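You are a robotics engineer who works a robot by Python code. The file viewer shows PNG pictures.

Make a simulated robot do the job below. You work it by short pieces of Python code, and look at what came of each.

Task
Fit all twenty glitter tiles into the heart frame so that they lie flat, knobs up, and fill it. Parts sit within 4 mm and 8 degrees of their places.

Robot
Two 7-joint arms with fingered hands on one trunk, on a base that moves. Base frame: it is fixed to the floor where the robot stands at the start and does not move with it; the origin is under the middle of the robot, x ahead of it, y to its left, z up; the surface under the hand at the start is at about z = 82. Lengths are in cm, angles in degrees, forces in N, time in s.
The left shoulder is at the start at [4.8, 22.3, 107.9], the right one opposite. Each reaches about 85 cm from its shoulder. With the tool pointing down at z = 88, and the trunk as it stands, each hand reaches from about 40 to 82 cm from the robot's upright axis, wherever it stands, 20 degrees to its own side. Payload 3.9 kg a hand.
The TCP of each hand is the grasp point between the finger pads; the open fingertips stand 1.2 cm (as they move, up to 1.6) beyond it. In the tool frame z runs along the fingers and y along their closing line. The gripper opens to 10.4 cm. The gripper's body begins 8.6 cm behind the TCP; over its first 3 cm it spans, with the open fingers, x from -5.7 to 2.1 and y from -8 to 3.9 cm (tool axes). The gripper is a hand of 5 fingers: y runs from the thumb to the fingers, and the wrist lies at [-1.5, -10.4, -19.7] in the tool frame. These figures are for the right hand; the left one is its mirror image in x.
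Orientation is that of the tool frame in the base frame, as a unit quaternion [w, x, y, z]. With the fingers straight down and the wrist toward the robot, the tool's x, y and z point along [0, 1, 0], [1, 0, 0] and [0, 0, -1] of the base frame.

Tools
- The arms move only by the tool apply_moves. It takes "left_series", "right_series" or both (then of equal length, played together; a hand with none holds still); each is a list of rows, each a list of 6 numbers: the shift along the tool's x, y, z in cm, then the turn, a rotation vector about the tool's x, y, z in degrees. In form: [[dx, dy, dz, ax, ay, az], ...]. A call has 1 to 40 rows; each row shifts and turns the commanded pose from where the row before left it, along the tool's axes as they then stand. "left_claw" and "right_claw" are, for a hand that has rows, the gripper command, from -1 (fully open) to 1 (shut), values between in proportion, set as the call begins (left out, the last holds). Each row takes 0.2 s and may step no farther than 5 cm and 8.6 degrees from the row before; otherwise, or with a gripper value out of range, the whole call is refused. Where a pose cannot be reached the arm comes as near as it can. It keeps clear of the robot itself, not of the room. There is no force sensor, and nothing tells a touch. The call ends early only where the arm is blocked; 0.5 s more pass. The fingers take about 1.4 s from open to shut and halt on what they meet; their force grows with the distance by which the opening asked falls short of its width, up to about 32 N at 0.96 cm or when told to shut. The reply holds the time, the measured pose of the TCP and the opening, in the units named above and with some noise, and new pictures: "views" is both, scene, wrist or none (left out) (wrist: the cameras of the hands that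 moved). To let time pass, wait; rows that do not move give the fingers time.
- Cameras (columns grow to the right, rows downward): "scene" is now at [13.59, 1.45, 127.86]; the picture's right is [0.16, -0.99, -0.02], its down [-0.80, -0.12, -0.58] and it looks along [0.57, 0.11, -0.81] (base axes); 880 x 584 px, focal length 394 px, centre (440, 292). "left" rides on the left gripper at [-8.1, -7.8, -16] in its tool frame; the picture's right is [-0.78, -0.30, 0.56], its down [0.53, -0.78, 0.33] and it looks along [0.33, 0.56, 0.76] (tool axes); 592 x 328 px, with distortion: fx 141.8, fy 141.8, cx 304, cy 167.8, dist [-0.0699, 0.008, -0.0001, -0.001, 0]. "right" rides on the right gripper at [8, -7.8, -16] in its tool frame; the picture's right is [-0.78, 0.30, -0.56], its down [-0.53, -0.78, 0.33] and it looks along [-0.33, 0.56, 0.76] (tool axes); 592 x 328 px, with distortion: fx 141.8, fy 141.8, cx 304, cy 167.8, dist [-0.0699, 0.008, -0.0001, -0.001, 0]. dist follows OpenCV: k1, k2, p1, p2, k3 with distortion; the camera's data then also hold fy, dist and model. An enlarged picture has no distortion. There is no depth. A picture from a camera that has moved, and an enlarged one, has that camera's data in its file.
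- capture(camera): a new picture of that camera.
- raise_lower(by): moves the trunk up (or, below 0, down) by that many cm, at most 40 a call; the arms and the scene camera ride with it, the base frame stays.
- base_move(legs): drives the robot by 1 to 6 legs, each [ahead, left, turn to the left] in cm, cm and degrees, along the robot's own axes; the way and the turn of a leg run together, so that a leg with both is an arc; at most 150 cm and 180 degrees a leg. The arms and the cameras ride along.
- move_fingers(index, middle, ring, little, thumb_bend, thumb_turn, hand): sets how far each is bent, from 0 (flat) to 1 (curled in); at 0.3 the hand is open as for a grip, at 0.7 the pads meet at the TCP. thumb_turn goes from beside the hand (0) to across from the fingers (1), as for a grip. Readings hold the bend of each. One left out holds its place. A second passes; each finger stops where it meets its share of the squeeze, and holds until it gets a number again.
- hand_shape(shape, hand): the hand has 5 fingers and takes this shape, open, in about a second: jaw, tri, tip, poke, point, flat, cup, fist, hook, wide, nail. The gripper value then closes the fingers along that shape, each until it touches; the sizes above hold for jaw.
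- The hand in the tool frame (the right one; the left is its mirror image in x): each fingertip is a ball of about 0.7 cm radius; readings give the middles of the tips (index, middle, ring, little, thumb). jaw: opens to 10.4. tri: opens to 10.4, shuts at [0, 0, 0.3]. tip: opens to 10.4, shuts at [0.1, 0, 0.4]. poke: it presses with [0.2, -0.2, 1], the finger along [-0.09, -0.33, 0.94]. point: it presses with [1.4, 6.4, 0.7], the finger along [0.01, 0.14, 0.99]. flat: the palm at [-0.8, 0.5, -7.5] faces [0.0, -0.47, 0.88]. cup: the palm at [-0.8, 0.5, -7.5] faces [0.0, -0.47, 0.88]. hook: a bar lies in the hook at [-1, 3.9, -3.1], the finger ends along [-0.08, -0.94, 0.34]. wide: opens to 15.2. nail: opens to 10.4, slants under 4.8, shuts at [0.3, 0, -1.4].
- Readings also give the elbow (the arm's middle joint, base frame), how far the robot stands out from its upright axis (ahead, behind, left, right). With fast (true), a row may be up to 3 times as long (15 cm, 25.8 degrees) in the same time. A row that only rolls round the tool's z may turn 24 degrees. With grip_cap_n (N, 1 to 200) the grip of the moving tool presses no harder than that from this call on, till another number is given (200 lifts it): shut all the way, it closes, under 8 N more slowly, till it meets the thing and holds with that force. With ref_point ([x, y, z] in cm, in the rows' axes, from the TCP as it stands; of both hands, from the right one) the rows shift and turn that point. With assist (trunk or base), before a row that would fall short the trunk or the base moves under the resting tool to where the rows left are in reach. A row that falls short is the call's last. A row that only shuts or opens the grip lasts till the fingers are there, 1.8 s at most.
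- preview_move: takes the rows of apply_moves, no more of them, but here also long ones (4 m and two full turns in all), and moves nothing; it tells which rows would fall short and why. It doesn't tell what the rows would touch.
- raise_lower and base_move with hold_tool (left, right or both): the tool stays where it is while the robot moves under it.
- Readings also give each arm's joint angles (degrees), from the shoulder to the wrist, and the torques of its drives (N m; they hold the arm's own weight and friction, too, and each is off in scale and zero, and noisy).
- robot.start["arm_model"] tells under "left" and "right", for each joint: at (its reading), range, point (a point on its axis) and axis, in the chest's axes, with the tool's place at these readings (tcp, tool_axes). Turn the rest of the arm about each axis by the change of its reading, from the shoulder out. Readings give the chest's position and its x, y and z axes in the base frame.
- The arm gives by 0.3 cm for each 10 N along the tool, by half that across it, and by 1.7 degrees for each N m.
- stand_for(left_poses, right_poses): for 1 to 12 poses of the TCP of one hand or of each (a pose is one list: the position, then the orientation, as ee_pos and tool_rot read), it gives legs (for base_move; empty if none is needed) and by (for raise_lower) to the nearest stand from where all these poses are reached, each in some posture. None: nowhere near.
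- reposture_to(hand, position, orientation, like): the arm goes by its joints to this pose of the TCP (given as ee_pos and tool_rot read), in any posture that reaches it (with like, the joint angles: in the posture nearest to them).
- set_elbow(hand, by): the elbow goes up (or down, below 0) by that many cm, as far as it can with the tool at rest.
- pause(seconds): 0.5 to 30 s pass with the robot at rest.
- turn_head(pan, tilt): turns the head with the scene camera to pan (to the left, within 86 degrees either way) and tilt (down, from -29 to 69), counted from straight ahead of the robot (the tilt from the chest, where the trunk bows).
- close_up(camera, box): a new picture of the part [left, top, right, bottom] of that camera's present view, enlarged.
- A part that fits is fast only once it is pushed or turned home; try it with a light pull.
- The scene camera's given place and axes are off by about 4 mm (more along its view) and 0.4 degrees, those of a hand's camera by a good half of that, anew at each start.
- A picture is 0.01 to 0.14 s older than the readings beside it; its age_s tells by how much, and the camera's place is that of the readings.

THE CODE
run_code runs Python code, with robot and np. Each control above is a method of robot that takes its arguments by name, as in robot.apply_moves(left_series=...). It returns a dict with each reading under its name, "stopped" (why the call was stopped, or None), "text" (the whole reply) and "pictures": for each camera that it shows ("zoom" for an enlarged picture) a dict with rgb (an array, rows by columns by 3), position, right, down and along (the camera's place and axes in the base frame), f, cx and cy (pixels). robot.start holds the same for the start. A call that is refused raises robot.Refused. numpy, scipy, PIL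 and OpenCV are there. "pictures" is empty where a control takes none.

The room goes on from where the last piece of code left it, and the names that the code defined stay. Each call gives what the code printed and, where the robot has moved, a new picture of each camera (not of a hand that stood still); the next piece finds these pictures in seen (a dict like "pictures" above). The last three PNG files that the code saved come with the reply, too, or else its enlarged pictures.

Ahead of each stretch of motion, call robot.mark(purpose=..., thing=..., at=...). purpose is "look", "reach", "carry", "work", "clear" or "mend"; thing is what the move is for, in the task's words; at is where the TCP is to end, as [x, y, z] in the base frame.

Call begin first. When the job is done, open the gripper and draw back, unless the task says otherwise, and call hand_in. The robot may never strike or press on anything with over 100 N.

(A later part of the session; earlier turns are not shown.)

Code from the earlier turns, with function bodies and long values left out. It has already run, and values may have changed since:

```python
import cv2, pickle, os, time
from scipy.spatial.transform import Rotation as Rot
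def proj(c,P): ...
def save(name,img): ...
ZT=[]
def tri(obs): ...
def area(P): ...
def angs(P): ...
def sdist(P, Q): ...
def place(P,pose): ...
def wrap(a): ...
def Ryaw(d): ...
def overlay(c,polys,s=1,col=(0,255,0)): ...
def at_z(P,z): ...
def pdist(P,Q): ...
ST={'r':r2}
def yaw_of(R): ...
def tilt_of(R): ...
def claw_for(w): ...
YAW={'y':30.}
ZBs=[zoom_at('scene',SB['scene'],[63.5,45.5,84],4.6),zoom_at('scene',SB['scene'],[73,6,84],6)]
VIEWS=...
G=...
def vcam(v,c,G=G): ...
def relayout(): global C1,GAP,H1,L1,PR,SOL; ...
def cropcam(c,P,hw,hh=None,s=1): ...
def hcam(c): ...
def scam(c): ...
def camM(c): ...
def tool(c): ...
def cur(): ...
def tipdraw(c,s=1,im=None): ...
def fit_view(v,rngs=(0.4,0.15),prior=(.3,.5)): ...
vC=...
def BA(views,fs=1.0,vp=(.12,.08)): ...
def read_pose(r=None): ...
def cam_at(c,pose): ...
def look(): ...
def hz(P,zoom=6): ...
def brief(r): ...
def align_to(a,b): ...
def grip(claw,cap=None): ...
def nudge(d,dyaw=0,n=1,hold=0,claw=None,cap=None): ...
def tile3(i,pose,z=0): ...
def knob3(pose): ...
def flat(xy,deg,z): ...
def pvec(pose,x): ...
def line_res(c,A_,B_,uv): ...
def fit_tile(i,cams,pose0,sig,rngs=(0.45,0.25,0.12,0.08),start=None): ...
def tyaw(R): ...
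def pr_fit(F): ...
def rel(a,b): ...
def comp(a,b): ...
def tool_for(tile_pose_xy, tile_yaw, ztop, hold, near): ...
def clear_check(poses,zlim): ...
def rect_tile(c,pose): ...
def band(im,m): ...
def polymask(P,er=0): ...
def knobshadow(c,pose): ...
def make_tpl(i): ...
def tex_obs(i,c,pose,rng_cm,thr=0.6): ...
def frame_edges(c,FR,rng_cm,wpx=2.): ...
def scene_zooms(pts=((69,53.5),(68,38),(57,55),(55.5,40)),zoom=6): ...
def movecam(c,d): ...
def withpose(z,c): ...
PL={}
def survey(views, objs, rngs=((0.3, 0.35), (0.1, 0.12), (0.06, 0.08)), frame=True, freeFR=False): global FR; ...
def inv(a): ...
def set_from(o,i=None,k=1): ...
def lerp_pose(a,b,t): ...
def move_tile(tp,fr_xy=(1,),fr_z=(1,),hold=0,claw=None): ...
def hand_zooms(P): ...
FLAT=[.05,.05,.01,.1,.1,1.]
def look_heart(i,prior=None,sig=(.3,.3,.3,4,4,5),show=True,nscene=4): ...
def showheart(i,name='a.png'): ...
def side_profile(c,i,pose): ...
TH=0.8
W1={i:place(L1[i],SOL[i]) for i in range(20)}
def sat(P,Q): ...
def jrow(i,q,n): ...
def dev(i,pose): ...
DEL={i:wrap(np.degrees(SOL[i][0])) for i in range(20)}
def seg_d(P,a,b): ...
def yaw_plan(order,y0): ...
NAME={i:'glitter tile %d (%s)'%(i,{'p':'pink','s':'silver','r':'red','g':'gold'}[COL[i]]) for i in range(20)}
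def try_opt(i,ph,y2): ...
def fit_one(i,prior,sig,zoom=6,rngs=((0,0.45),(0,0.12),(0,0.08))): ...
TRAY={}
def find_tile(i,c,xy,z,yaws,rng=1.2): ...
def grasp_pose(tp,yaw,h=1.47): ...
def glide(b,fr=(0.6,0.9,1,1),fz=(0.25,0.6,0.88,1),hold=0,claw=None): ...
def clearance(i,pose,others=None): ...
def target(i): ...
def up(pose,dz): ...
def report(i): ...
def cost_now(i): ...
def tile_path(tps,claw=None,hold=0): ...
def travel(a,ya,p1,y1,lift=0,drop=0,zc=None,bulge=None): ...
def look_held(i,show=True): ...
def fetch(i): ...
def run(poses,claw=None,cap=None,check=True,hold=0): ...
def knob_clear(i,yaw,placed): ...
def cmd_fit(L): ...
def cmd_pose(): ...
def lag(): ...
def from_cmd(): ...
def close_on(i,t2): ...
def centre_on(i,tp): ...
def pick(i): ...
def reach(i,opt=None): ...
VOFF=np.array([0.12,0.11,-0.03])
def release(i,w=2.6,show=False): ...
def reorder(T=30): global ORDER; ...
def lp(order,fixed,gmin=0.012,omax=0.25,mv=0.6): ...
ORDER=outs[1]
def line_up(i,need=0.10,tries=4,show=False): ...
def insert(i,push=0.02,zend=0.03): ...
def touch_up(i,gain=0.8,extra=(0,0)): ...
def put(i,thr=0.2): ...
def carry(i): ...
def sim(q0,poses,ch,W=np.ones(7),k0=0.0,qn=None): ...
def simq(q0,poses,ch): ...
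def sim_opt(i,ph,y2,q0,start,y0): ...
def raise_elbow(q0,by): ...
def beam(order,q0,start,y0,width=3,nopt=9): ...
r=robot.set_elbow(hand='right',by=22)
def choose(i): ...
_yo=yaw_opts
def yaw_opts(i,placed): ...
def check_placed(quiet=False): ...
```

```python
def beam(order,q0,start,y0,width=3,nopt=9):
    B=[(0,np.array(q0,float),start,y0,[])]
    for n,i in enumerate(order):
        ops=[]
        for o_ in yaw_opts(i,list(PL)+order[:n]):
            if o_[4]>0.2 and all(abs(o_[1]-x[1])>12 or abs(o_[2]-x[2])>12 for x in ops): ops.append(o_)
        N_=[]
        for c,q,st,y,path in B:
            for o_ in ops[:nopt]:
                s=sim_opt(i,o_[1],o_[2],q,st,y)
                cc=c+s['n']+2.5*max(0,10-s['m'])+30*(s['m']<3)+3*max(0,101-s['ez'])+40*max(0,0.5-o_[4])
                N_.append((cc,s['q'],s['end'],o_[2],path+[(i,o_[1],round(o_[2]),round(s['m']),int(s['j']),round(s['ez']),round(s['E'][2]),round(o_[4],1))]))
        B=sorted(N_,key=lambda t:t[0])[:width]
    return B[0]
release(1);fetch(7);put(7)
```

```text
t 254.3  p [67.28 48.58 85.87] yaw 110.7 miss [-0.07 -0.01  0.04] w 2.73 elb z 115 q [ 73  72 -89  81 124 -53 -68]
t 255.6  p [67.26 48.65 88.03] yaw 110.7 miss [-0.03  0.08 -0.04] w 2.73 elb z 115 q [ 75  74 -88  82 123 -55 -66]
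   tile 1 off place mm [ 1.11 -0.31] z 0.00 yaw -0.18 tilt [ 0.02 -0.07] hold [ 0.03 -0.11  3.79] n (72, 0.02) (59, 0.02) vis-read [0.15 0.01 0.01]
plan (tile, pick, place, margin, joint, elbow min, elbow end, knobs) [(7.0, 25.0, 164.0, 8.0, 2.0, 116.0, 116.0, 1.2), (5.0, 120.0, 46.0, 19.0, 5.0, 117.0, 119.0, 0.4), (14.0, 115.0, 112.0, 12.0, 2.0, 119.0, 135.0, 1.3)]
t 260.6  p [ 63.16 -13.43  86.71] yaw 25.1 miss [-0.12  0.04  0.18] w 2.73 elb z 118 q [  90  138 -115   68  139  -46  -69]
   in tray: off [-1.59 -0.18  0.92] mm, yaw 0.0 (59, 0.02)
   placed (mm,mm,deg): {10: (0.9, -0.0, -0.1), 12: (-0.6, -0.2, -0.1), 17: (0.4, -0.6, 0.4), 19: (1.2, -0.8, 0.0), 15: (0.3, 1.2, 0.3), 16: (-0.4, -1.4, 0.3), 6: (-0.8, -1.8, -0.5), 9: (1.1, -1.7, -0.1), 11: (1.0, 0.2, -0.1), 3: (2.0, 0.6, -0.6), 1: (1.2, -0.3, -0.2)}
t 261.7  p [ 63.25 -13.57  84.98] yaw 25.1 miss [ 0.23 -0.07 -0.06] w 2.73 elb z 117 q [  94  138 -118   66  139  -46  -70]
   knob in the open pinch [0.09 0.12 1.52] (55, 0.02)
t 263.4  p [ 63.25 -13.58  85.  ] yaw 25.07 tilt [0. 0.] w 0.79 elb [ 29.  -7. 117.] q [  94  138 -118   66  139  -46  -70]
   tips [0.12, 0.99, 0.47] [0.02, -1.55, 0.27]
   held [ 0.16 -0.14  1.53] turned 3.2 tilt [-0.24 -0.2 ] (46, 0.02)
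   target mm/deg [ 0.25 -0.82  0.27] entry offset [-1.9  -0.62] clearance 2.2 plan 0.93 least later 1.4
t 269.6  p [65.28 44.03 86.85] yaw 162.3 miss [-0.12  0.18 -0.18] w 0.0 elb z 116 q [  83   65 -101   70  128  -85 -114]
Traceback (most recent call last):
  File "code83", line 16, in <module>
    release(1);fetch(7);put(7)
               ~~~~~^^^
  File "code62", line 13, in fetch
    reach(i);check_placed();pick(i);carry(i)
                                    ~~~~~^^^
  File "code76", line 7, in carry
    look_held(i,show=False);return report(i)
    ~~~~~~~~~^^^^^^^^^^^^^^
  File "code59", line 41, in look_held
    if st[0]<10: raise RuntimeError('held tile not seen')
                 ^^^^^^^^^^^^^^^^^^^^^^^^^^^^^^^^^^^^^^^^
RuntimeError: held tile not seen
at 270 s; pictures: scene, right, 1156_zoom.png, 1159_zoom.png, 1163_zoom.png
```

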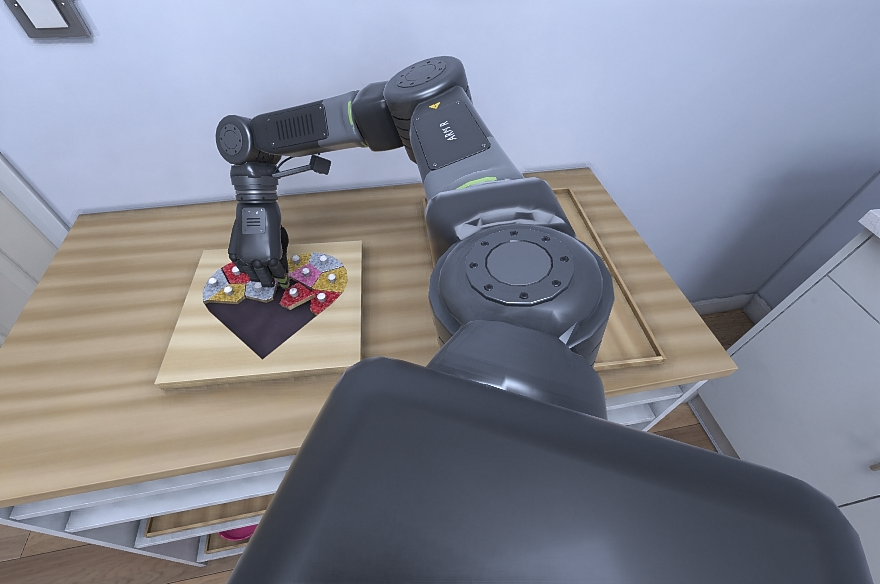

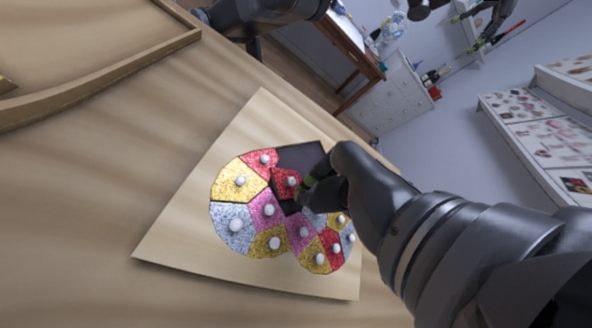

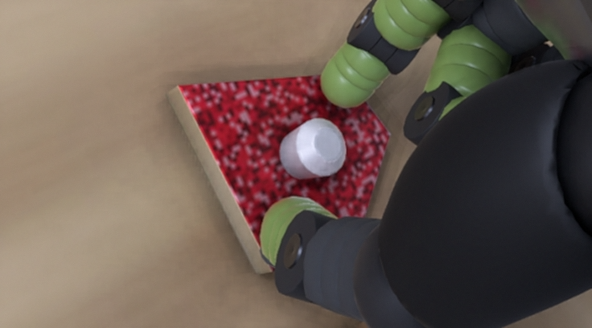

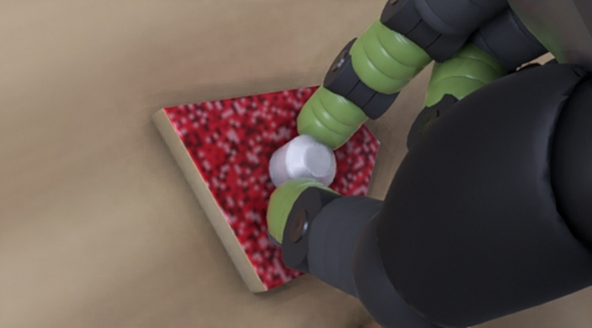

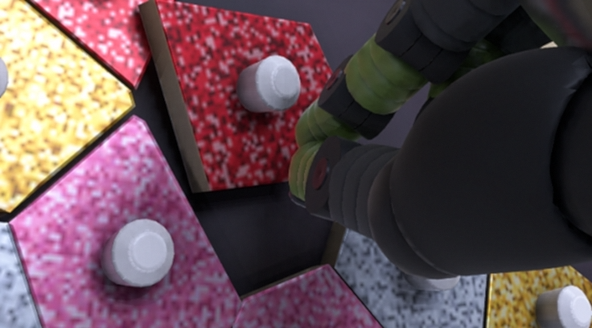

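```python
SS=scene_zooms();HZ=hand_zooms(np.array([63.5,42,84.5]))
vs=dict(c=scam(SS[0]),ims=SS,sig=[.15]*3+[.1]*3);vh=dict(c=cam_at(HZ[0],read_pose()),ims=HZ,sig=[.1]*3+[.15]*3)
o=survey([vs,vh],{j:(PL[j],[.15,.15,.05,1,1,2]) for j in PL})
for j in PL: print(j,o['d'][j],o['st'].get((0,j)),o['st'].get((1,j)))
ch=withpose(HZ[0],o['cams'][1]);Z7=ST['Z'];cs=withpose(SS[1],o['cams'][0])
k0,res=tri([(withpose(Z7,o['cams'][1]),(276,83)),(withpose(seen['scene'],o['cams'][0]),(293.5,290))]);print(k0,res)
sc,p7=find_tile(7,ch,k0[:2],k0[2]-1.3,np.degrees(SOL[7][0])+np.arange(-60,60,2),0.8);print(sc,p7[0],tyaw(p7[1])-np.degrees(SOL[7][0]))
o=survey([vs,vh],{**{j:(PL[j],[.15,.15,.05,1,1,2]) for j in PL},7:(p7,[.4,.4,.4,10,10,10])},rngs=((.3,.4),(.1,.3),(.1,.12),(.06,.08)));p7=o['pose'][7]
print(p7[0]-np.r_[SOL[7][1],G['zr']],wrap(tyaw(p7[1])-np.degrees(SOL[7][0])),tilt_of(p7[1]),o['st'].get((0,7)),o['st'].get((1,7)))
print('bottom corners',tile3(7,p7,-TH)[:,2]-G['zr'])
save('a.png',np.hstack([overlay(ch,[tile3(7,p7)],1.5),overlay(cropcam(cs,p7[0],220,164),[tile3(7,p7)],1.5)]))
p,R=cur();print(rel(cur(),p7)[0])
```

```text
10 [-0.02  0.    0.    0.06  0.03 -0.01] (85, 0.01) (95, 0.02)
12 [-0.02  0.    0.    0.05  0.03 -0.  ] (124, 0.02) (129, 0.02)
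17 [-0.02 -0.    0.    0.02  0.03  0.01] (50, 0.01) (62, 0.01)
19 [-0.02 -0.    0.01  0.04  0.02 -0.01] (72, 0.02) (81, 0.02)
15 [-0.03 -0.02  0.01  0.03 -0.   -0.21] (58, 0.01) (66, 0.02)
16 [-0.02  0.    0.    0.01 -0.1  -0.02] None (80, 0.01)
6 [-0.02  0.    0.    0.02 -0.    0.02] None (64, 0.01)
9 [-0.02 -0.    0.01 -0.    0.02 -0.01] (63, 0.01) (89, 0.02)
11 [-0.02 -0.01  0.02  0.04  0.02  0.  ] (55, 0.01) (51, 0.02)
3 [-0.01 -0.    0.01  0.09  0.04 -0.01] (50, 0.01) (42, 0.01)
1 [-0.02 -0.    0.01  0.07  0.11 -0.  ] (48, 0.02) (46, 0.01)
[63.75 42.89 85.76] [0. 0.]
0.22988097 [63.56 43.01 84.46] -11.999999999999986
[-2.16 -1.04  0.38] -8.530750559659396 [3.97 8.6 ] (61, 0.01) (72, 0.02)
bottom corners [ 0.18 -0.47 -0.78 -0.79 -0.47]
[1.62 1.24 2.22]
at 270 s; pictures: a.png
```

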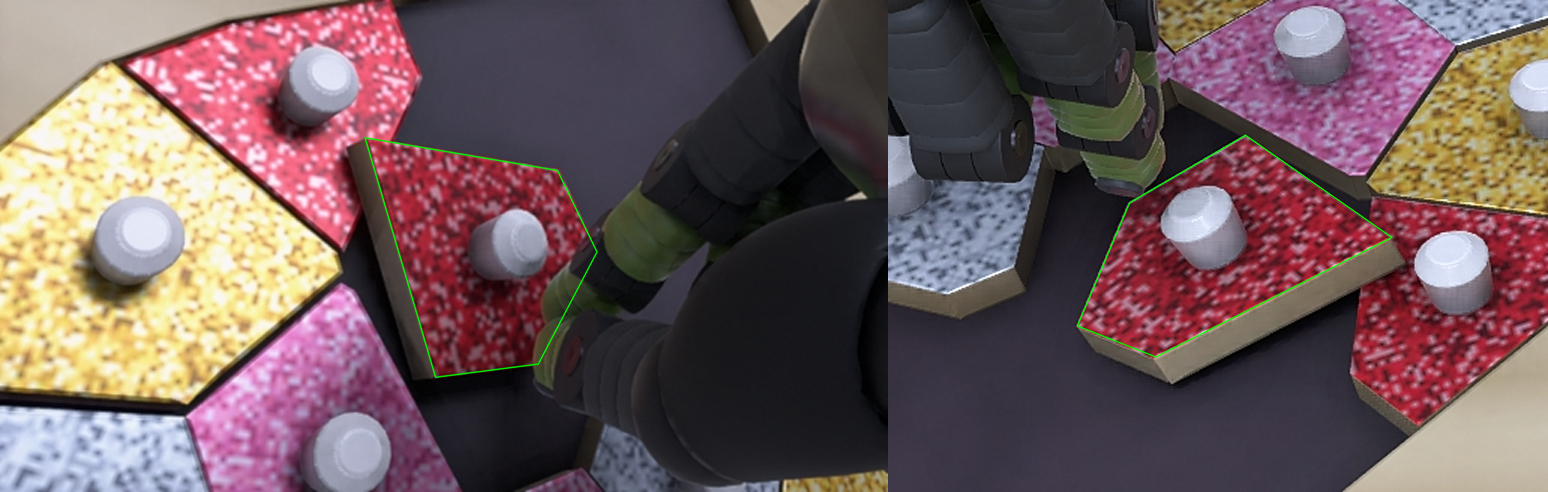

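```python
def grasp_pose(tp,yaw,h=1.46):
    n=tp[1][:,2];ax=np.cross([0,0,1],n);Rt=Rot.from_rotvec(ax/max(1e-9,np.linalg.norm(ax))*np.arccos(np.clip(n[2],-1,1))).as_matrix()
    R=Rt@Ryaw(yaw);return tp[0]+h*n-R@np.array([0.0,0.02,0]),R
robot.mark(purpose='mend',thing=NAME[7],at=[*map(float,grasp_pose(p7,156)[0])])
a=cur();b=grasp_pose(p7,156,3.2)
ps=[a]
for s,dz in ((0,0.6),(0.1,1.0),(0.45,0.9),(0.8,0.5),(1,0.2),(1,0)):
    p,R=lerp_pose(a,b,s);ps.append((p+[0,0,dz],R))
run(ps,claw=claw_for(2.6));YAW['y']=156
look_heart(7,prior=p7,sig=(.1,.1,.05,1,1,1),show=False);p7=ST['tile']
g=grasp_pose(p7,156,1.46);glide((g[0]+0.5*lag(),g[1]))
look_heart(7,prior=p7,sig=(.1,.1,.05,1,1,1))
```

```text
t 271.4  p [63.89 43.   87.82] yaw 156.3 miss [ 0.04 -0.33  0.03] w 2.31 elb z 117 q [  84   64 -101   70  128  -88 -102]
   tile 15 moved [-0.02 -0.02 -0.22]
   tile 7 off place mm [-21.55 -10.42] z 0.37 yaw -8.53 tilt [3.99 8.59] hold [-0.    0.25  3.26] n (55, 0.01) (60, 0.02) vis-read [0.18 0.24 0.01]
t 272.6  p [63.6  43.01 86.08] yaw 156.3 miss [-0.1   0.01  0.08] w 2.31 elb z 116 q [  82   64 -101   70  128  -86 -104]
   tile 7 off place mm [-21.57 -10.42] z 0.37 yaw -8.52 tilt [3.96 8.62] hold [0.04 0.05 1.51] n (43, 0.01) (53, 0.02) vis-read [0.18 0.09 0.03]
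at 273 s; pictures: scene, right, a.png
```

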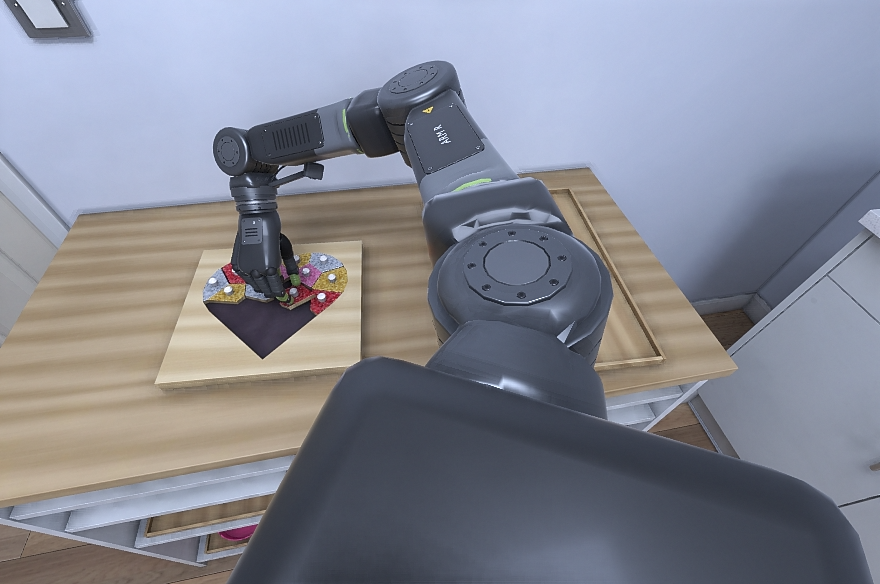

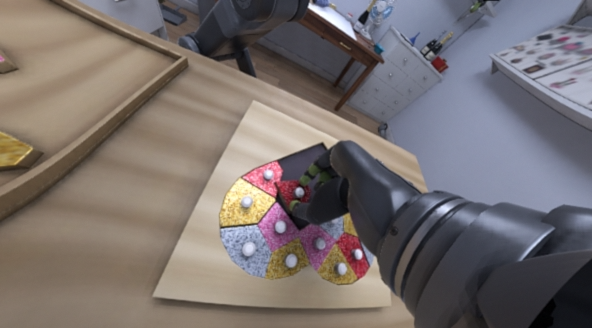

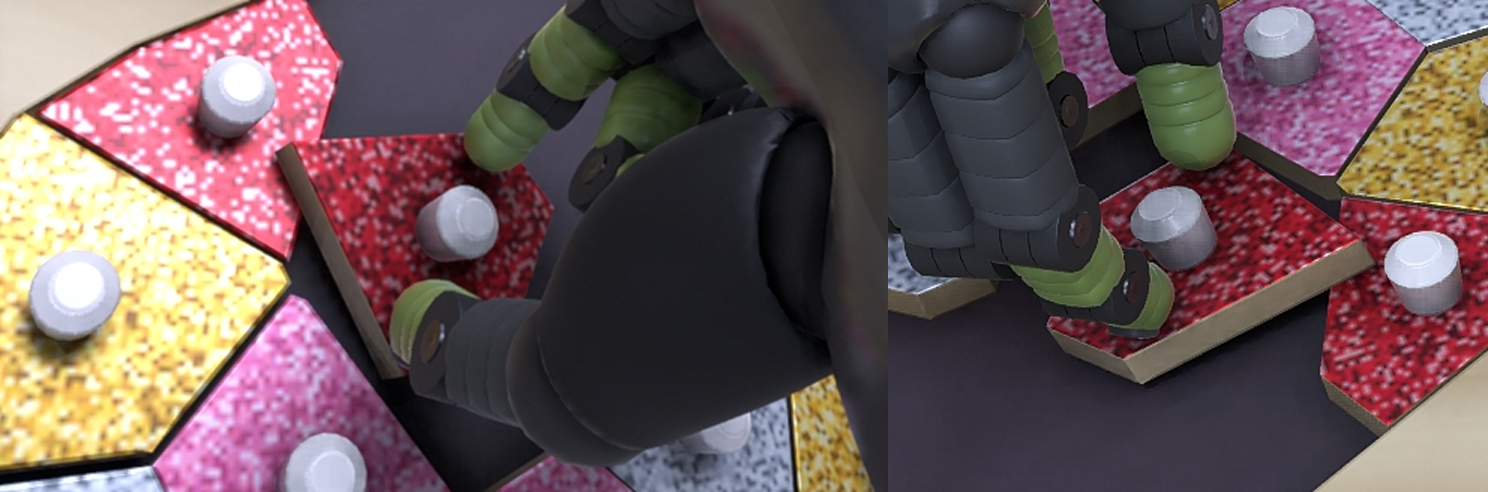

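```python
p,R=cur()
run([(p,R),(p+R@[0.02,0,0.05],R)],claw=1,cap=6,check=False,hold=4)
look_heart(7,prior=p7,sig=(.2,.2,.1,3,3,6),show=False);h=ST['hold'][0]
assert abs(h[0])<0.15 and h[2]<1.52 and 0.6<ST['r']['right_grip_width']<1.4
t=target(7)
a=cur();b=comp(up(t['ins'],TH+0.35),inv(ST['hold']))
ps=[a]
for s,dz in ((0.0,0.3),(0.05,0.75),(0.3,0.85),(0.6,0.7),(0.88,0.45),(1,0.2),(1,0)):
    p,R=lerp_pose(a,b,s);ps.append((p+[0,0,dz],R))
robot.mark(purpose='mend',thing=NAME[7],at=[*map(float,SOL[7][1]),float(G['zr']+1.45)])
run(ps);YAW['y']=yaw_of(b[1]);look_held(7);report(7);print(knob_clear(7,YAW['y'],list(PL)))
put(7)
```

```text
t 274.8  p [63.59 43.   86.07] yaw 156.3 miss [-0.18 -0.08  0.01] w 0.92 elb z 116 q [  82   64 -101   70  128  -86 -104]
   tile 7 off place mm [-21.66 -10.28] z 0.47 yaw -7.34 tilt [3.05 7.78] hold [0.03 0.05 1.39] n (49, 0.02) (46, 0.02) vis-read [0.17 0.08 0.01]
   target mm/deg [ 0.09 -0.81 -0.  ] entry offset [-1.9  -0.62] clearance 2.2 plan 0.88 least later 1.5
t 276.6  p [65.37 43.57 86.81] yaw 163.4 miss [-0.3  -0.22  0.02] w 0.92 elb z 116 q [  85   65 -103   69  130  -86 -115]
   tile 7 off place mm [-2.82 -2.99] z 1.09 yaw -0.25 tilt [0.32 0.13] hold [0.03 0.05 1.39] n (47, 0.02) (45, 0.03) vis-read [ 0.21  0.07 -0.09]
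   clearance mm {12: 1.5, 19: 1.6, 15: 4.0, 16: 3.7} bottom 0.27
1.2019870761971625
t 277.9  p [65.67 43.72 85.68] yaw 163.6 miss [-0.21 -0.14  0.02] w 0.92 elb z 116 q [  84   64 -103   67  130  -86 -117]
   tile 7 off place mm [ 0.15 -0.83] z 0.08 yaw -0.01 tilt [0.23 0.18] hold [0.04 0.05 1.38] n (46, 0.02) (45, 0.04) vis-read [0.2  0.14 0.02]
   clearance mm {19: 1.5, 16: 0.2, 1: 1.7} bottom -0.73
   from target mm/deg [ 0.06 -0.02 -0.01] plan loss -0.00 least later 1.5
at 278 s; pictures: scene, right, a.png
```

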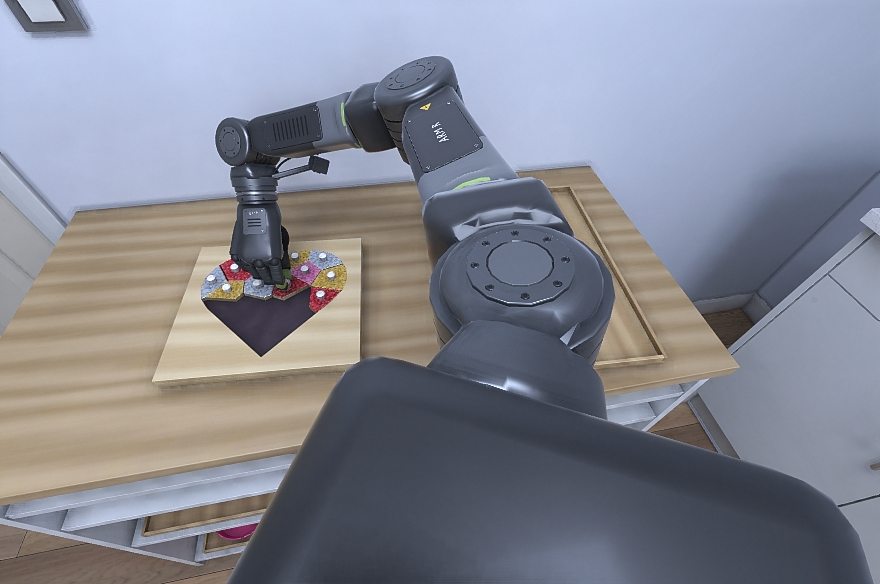

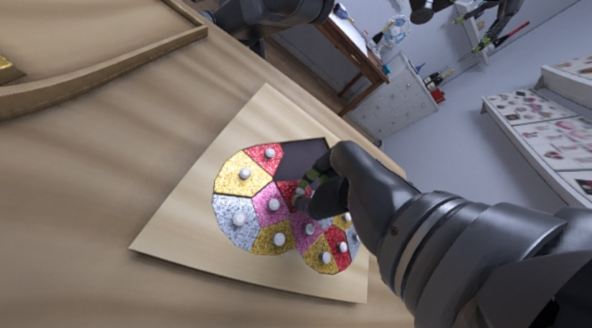

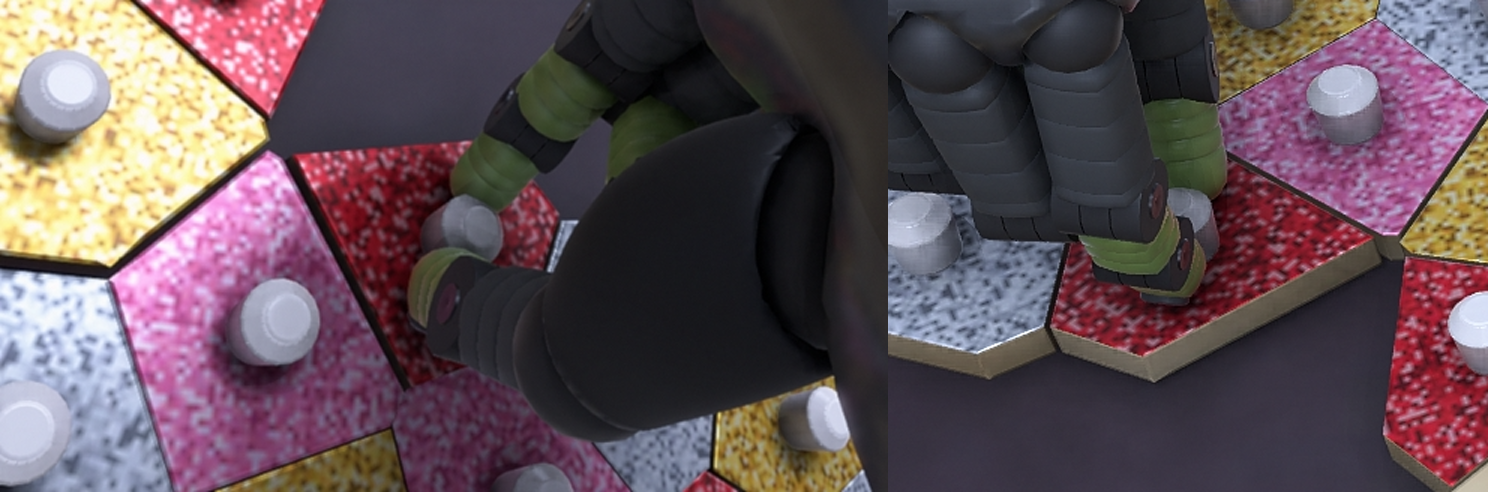

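```python
release(7)
def rect_rgb(c,pose,ctr,half=1.0,s=250):
    g=np.linspace(-half,half,int(2*half*s));X,Y=np.meshgrid(g+ctr[0],g+ctr[1]);P=np.c_[X.ravel(),Y.ravel(),0*X.ravel()]@pose[1].T+pose[0]
    uv=proj(c,P).reshape(*X.shape,2).astype(np.float32);return cv2.remap(c['rgb'],uv[...,0]-.5,uv[...,1]-.5,cv2.INTER_CUBIC)
def corner_view(i,k,c,pose,half=0.8,s=250):
    ctr=L1[i][k];im=np.ascontiguousarray(rect_rgb(c,pose,ctr,half,s))
    cv2.polylines(im,[((L1[i]-ctr+half)*s).round().astype(np.int32)],True,(0,255,0),1);cv2.putText(im,'%d/%d'%(i,k),(5,22),0,.7,(255,255,0),2);return im
ims=[]
for i in (5,12,19,0):
    tip=np.array([64.3,39.9]) if i else place(L1[0],SOL[0])[2];k=np.linalg.norm(W1[i]-tip,axis=1).argmin();print(i,k,L1[i][k])
    c=vcam(VIEWS[0],ZT[i]);ims.append(corner_view(i,k,c,flat(C1[i],0,G['zt'])))
ims2=[]
for i in (5,12,19):
    k=np.linalg.norm(W1[i]-[64.3,39.9],axis=1).argmin()
    if i==5: ims2.append(corner_view(5,k,vcam(vC,vC['ims'][6]),flat(C1[5],0,G['zt'])))
    else: ims2.append(corner_view(i,k,withpose(ST['HZ'][0],ST['o']['cams'][1]),PL[i]))
ims2.append(corner_view(0,2,vcam(VIEWS[10],ZBs[1]),flat(C1[0],0,G['zt'])))
save('a.png',np.vstack([np.hstack(ims),np.hstack(ims2)]))
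```

```text
t 279.9  p [65.67 43.81 85.8 ] yaw 163.6 miss [-0.2  -0.05 -0.03] w 2.28 elb z 116 q [  84   64 -103   67  130  -86 -117]
t 281.1  p [65.63 43.84 87.96] yaw 163.6 miss [ 0.01  0.02 -0.04] w 2.28 elb z 116 q [  86   65 -102   69  129  -88 -114]
   tile 7 off place mm [ 0.38 -0.88] z 0.01 yaw 0.05 tilt [ 0.01 -0.02] hold [ 0.01 -0.11  3.65] n (53, 0.01) (60, 0.02) vis-read [ 0.12  0.06 -0.06]
5 3 [3.03 1.31]
12 0 [0.65 3.91]
19 3 [-0.54 -3.22]
0 2 [ 0.18 -3.55]
at 281 s; pictures: scene, right, a.png
```

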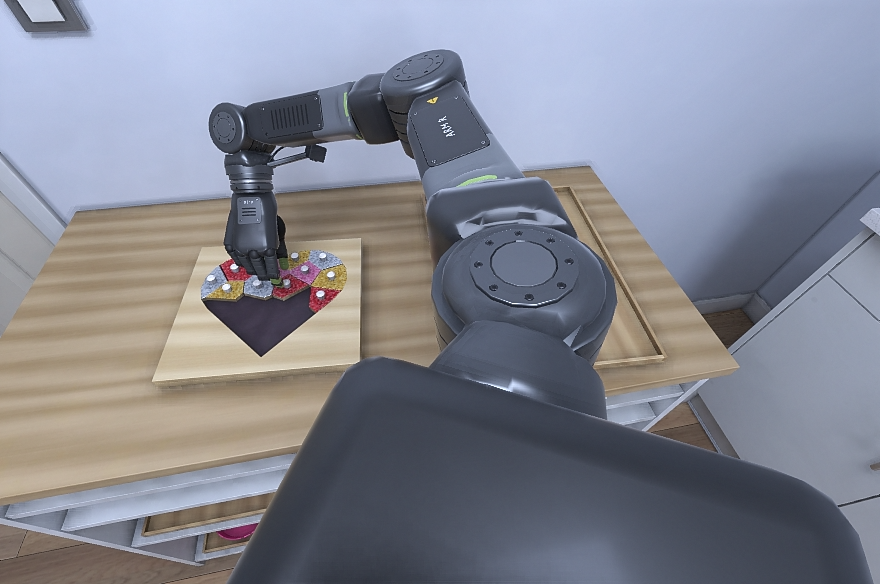

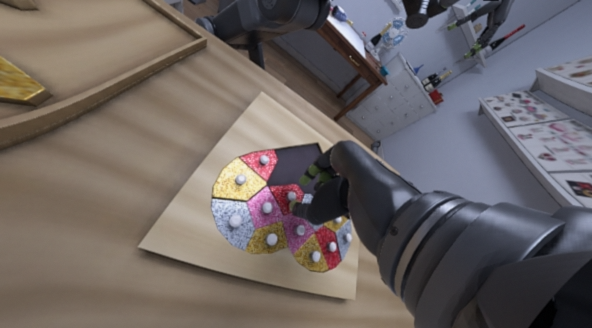

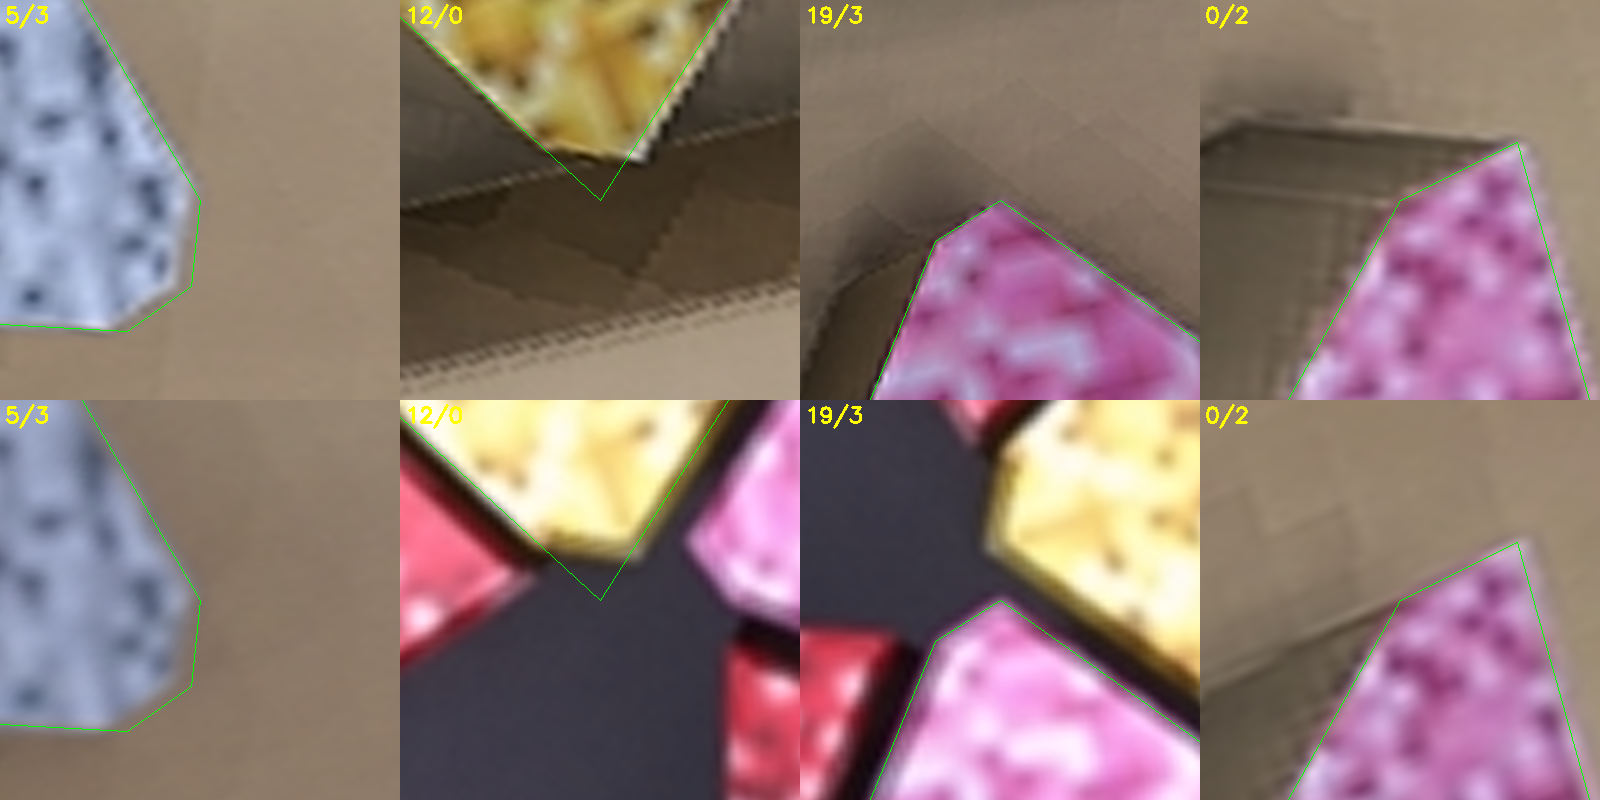

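```python
LC={i:L1[i].copy() for i in range(20)}
c0=L1[12][0];LC[12]=np.vstack([c0+[0.16,-0.17],c0+[-0.22,-0.21],L1[12][1:]])
assert area(LC[12])>0 and angs(LC[12]).max()<180
LC[5][3]+=[-.02,-.02];LC[5][4]+=[-.05,-.025];LC[5][5]+=[-.05,-.01]
def tileC(i,pose,z=0): p,R=pose;return (at_z(LC[i],z)@R.T+p)[:,:2]
def clearance(i,pose,others=None):
    P=tileC(i,pose,-TH);m={-1:min(-sdist(H1,P).max(),sdist(P,H1).min())}
    for j in (others if others is not None else PL):
        if j!=i and np.linalg.norm(PL[j][0][:2]-pose[0][:2])<8: m[j]=pdist(P,tileC(j,PL[j]))
    return m
print(pdist(place(LC[5],SOL[5]),place(LC[12],SOL[12])),pdist(place(LC[5],SOL[5]),place(LC[19],SOL[19])))
def close_on(i,t2):
    grip(1,6)
    t3,st=fit_one(i,t2,[.2,.2,.05,3,3,6]);ST['hold']=rel(cur(),t3);ST['tile']=t3;h=ST['hold'][0]
    print('   held',h,'turned %.1f'%tyaw(t3[1]),'tilt',tilt_of(t3[1]),st)
    if st[0]<12 or not -0.17<h[0]<0.13 or h[2]>1.5 or not 0.55<ST['r']['right_grip_width']<1.45 or np.abs(tilt_of(t3[1])).max()>4: raise RuntimeError('poor grip')
def centre_on(i,tp):
    for k in range(4):
        t2,st=fit_one(i,tp,[.2,.2,.1,.3,.3,3]);h=rel(cur(),t2)[0];print('   knob in the open pinch',h,st)
        if (-0.1<h[0]<0.085 and 1.385<h[2]<1.515 and abs(h[1])<0.25) or k==3: return t2
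        g=grasp_pose(flat(t2[0][:2],0,t2[0][2]),ST['ph'],1.45);p,R=cur()
        glide((p+(g[0]-p)*[0.7,0.7,0.85],R),(1,),(1,));tp=t2
def pick(i):
    tp=flat(TRAY[i][0][:2],tyaw(TRAY[i][1]),TRAY[i][0][2]);g=grasp_pose(tp,ST['ph'],1.45)
    glide((g[0]+0.7*lag(),g[1]));close_on(i,centre_on(i,tp))
def carry(i):
    t=target(i);ins=t['ins']
    tp,ty=tool_for(ins[0][:2],tyaw(ins[1])+1.2,G['zr']+TH+0.42,ST['hold'],ST['y2'])
    robot.mark(purpose='carry',thing=NAME[i],at=[*map(float,SOL[i][1]),float(G['zr']+1.45)])
    run(travel(cmd_pose(),YAW['y'],tp-VOFF,ty));YAW['y']=ty
    look_held(i,show=False);return report(i)
fetch(5);put(5)
```

```text
0.07128890136379702 0.058096547226473706
plan (tile, pick, place, margin, joint, elbow min, elbow end, knobs) [(5.0, 120.0, 46.0, 21.0, 5.0, 117.0, 118.0, 0.4), (14.0, 100.0, 97.0, 15.0, 2.0, 119.0, 135.0, 1.6), (18.0, -120.0, 50.0, -1.0, 2.0, 116.0, 117.0, 2.0)]
t 285.1  p [67.07  2.55 86.53] yaw 120.1 miss [ 0.   -0.18  0.  ] w 2.28 elb z 118 q [  88  106 -119   52  141  -90 -134]
   in tray: off [-1.64  0.23  0.44] mm, yaw 0.0 (53, 0.02)
   placed (mm,mm,deg): {10: (0.8, -0.0, -0.1), 12: (-0.7, -0.2, -0.1), 17: (0.3, -0.7, 0.4), 19: (1.1, -0.8, 0.0), 15: (0.1, 1.0, 0.0), 16: (-0.3, -1.4, 0.1), 6: (-0.8, -1.8, -0.5), 9: (1.0, -1.7, -0.1), 11: (0.9, 0.1, -0.1), 3: (1.9, 0.6, -0.6), 1: (1.1, -0.3, -0.2), 7: (0.5, -0.9, 0.1)}
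t 286.2  p [66.7   2.74 84.88] yaw 120.0 miss [-0.21  0.13  0.06] w 2.28 elb z 117 q [  90  104 -125   50  144  -88 -136]
   knob in the open pinch [-0.18 -0.05  1.42] (42, 0.03)
t 286.8  p [66.91  2.78 84.71] yaw 120.0 miss [ 0.08  0.02 -0.2 ] w 2.29 elb z 118 q [  90  104 -126   50  145  -89 -137]
   knob in the open pinch [ 0.07 -0.04  1.38] (45, 0.02)
t 287.4  p [66.91  2.74 84.96] yaw 120.1 miss [0.02 0.02 0.19] w 2.61 elb z 118 q [  90  104 -125   50  144  -89 -137]
   knob in the open pinch [-0.07  0.05  1.51] (47, 0.02)
t 289.0  p [66.91  2.76 84.99] yaw 120.13 tilt [-0.17  0.19] w 0.0 elb [ 47.   1. 118.] q [  90  104 -125   50  144  -89 -137]
   tips [0.18, 0.9, 0.49] [0.04, -1.4, 0.42]
   held [-0.16 -0.08  1.54] turned -2.3 tilt [-0.14 -0.13] (35, 0.02)
Traceback (most recent call last):
  File "code88", line 33, in <module>
    fetch(5);put(5)
    ~~~~~^^^
  File "code62", line 13, in fetch
    reach(i);check_placed();pick(i);carry(i)
                            ~~~~^^^
  File "code88", line 26, in pick
    glide((g[0]+0.7*lag(),g[1]));close_on(i,centre_on(i,tp))
                                 ~~~~~~~~^^^^^^^^^^^^^^^^^^^
  File "code88", line 17, in close_on
    if st[0]<12 or not -0.17<h[0]<0.13 or h[2]>1.5 or not 0.55<ST['r']['right_grip_width']<1.45 or np.abs(tilt_of(t3[1])).max()>4: raise RuntimeError('poor grip')
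                                                                                                                                   ^^^^^^^^^^^^^^^^^^^^^^^^^^^^^^^
RuntimeError: poor grip
at 289 s; pictures: scene, right, 1271_zoom.png, 1274_zoom.png, 1277_zoom.png
```

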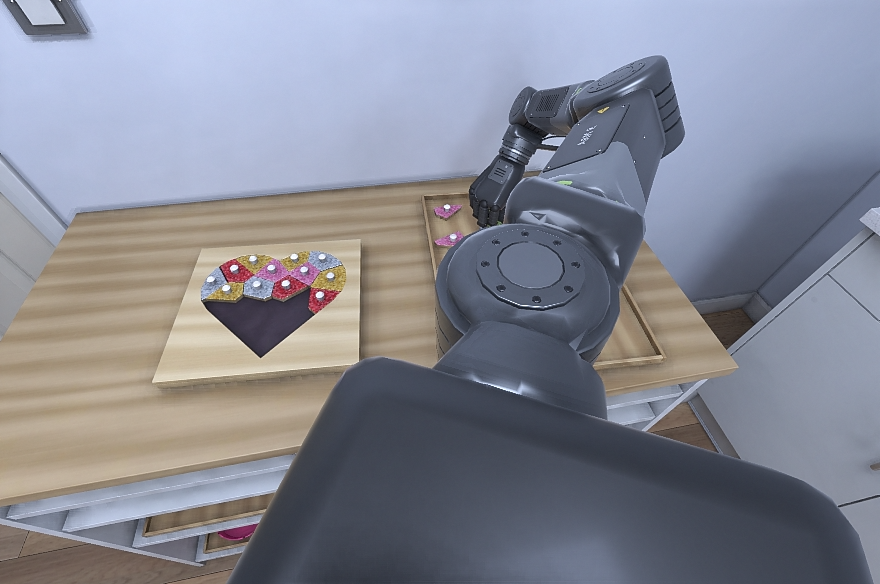

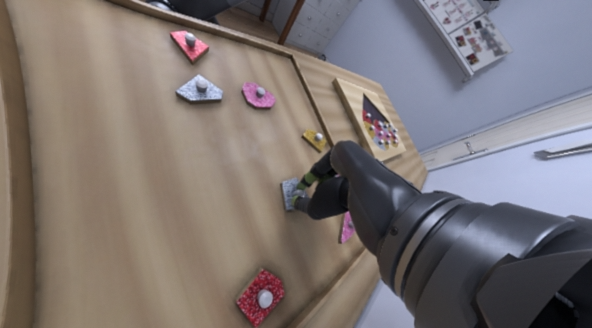

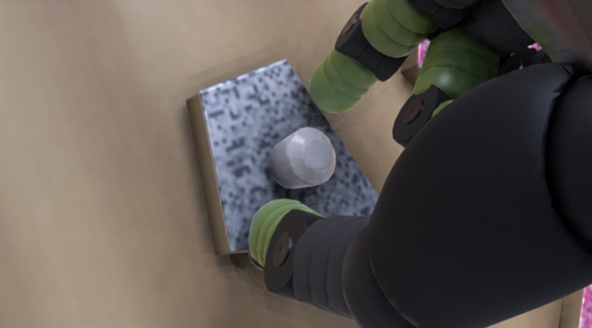

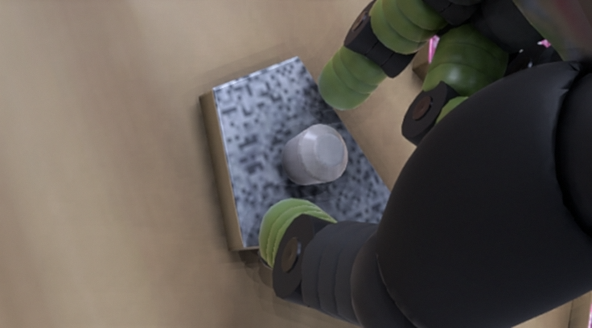

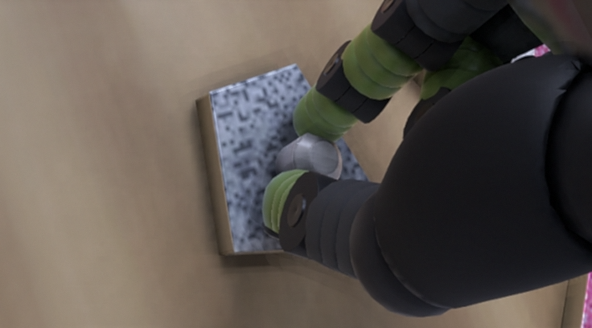

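```python
def close_on(i,t2):
    grip(1,6)
    for k in range(2):
        t3,st=fit_one(i,t2,[.2,.2,.05,3,3,6]);ST['hold']=rel(cur(),t3);ST['tile']=t3;h=ST['hold'][0];tips=ST['r']['right_fingertips'];gap=tips[0][1]-tips[4][1]
        print('   held',h,'turned %.1f'%tyaw(t3[1]),'tilt',tilt_of(t3[1]),st,'tips apart %.2f'%gap)
        if gap<2.8 or k: break
        nudge([0,0,0.1],hold=2)
    if st[0]<12 or not -0.18<h[0]<0.15 or h[2]>1.5 or not 1.95<gap<2.8 or np.abs(tilt_of(t3[1])).max()>4: raise RuntimeError('poor grip')
def centre_on(i,tp):
    for k in range(4):
        t2,st=fit_one(i,tp,[.2,.2,.1,.3,.3,3]);h=rel(cur(),t2)[0];print('   knob in the open pinch',h,st)
        if (-0.1<h[0]<0.1 and 1.33<h[2]<1.495 and abs(h[1])<0.25) or k==3: return t2
        g=grasp_pose(flat(t2[0][:2],0,t2[0][2]),ST['ph'],1.43);p,R=cur()
        glide((p+(g[0]-p)*[0.65,0.65,0.7],R),(1,),(1,));tp=t2
def pick(i):
    tp=flat(TRAY[i][0][:2],tyaw(TRAY[i][1]),TRAY[i][0][2]);g=grasp_pose(tp,ST['ph'],1.42)
    glide((g[0]+0.6*lag(),g[1]));close_on(i,centre_on(i,tp))
def regrip(i):
    robot.mark(purpose='mend',thing=NAME[i],at=[*map(float,C1[i]),float(G['zt']+1.45)])
    t3=ST['tile'];p,R=cur();tp=flat(t3[0][:2],tyaw(t3[1]),t3[0][2]);g=grasp_pose(tp,ST['ph'],1.44);q=p+0.75*(g[0]-p)
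    run([(p,R),(p+[0,0,.005],R),(p+[0,0,.01],R),(p+[0,0,.005],R),(q,R)],claw=claw_for(2.4),check=False)
    close_on(i,centre_on(i,tp))
regrip(5);carry(5);put(5)
```

```text
t 291.2  p [67.28  2.77 84.76] yaw 120.1 miss [ 0.23  0.01 -0.15] w 2.27 elb z 117 q [  90  103 -126   49  145  -89 -137]
   knob in the open pinch [ 0.01 -0.05  1.41] (45, 0.02)
t 292.1  p [67.25  2.77 84.75] yaw 120.13 tilt [-0.31  0.27] w 1.21 elb [ 47.   1. 117.] q [  90  103 -126   49  145  -89 -137]
   tips [0.06, 1.09, 0.39] [0.03, -1.25, 0.29]
   held [0.05 0.01 1.39] turned -0.5 tilt [-0.07 -0.08] (42, 0.02) tips apart 2.34
   target mm/deg [ 1.07 -0.26  0.05] entry offset [-1.53  2.1 ] clearance 1.0 plan 0.82 least later 1.5
t 296.5  p [62.21 42.43 87.07] yaw 47.8 miss [ 0.07 -0.01  0.19] w 1.24 elb z 118 q [ 62  92 -86 123  43 -42  57]
   tile 5 off place mm [-0.53  1.18] z 1.40 yaw 2.78 tilt [-0.13  0.94] hold [-0.01 -0.    1.39] n (38, 0.08) (43, 0.07) vis-read [ 0.02  0.1  -0.03]
   clearance mm {12: 2.3, 19: 2.2, 15: 0.1, 7: 0.1} bottom 0.56
t 297.3  p [62.14 42.36 86.76] yaw 45.2 miss [-0.12 -0.21  0.07] w 1.24 elb z 118 q [ 61  91 -86 123  39 -42  63]
   tile 5 off place mm [-0.76  0.83] z 1.00 yaw 0.30 tilt [-0.21 -0.17] hold [-0.03  0.03  1.45] n (38, 0.03) (44, 0.04) vis-read [ 0.03  0.1  -0.06]
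   clearance mm {12: 1.8, 19: 2.9, 15: 0.6, 7: 1.5} bottom 0.19
t 298.0  p [62.13 42.52 86.54] yaw 44.8 miss [-0.07 -0.02 -0.14] w 1.24 elb z 118 q [ 61  91 -86 123  40 -43  63]
   tile 5 off place mm [-0.54  2.1 ] z 0.93 yaw -0.24 tilt [0.22 0.32] hold [ 0.   -0.    1.39] n (38, 0.01) (44, 0.01) vis-read [0.11 0.08 0.03]
   clearance mm {12: 2.8, 19: 3.3, 15: 1.9, 7: 1.0} bottom 0.12
t 299.2  p [62.41 42.29 85.65] yaw 45.3 miss [ 0.01 -0.05 -0.01] w 1.25 elb z 118 q [ 60  91 -87 122  37 -40  64]
   tile 12 moved [ 0.03 -0.02 -0.23]
   tile 15 moved [-0.   -0.05  0.45]
   tile 5 off place mm [ 1.34 -0.76] z -0.00 yaw 0.62 tilt [-0.01 -0.14] hold [0.01 0.01 1.37] n (38, 0.01) (44, 0.01) vis-read [ 0.01 -0.01 -0.04]
   clearance mm {12: -0.1, 19: 0.3, 15: 0.0, 7: 0.0} bottom -0.81
   from target mm/deg [ 0.27 -0.49  0.57] plan loss -0.03 least later 1.6
at 299 s; pictures: scene, right, a.png
```

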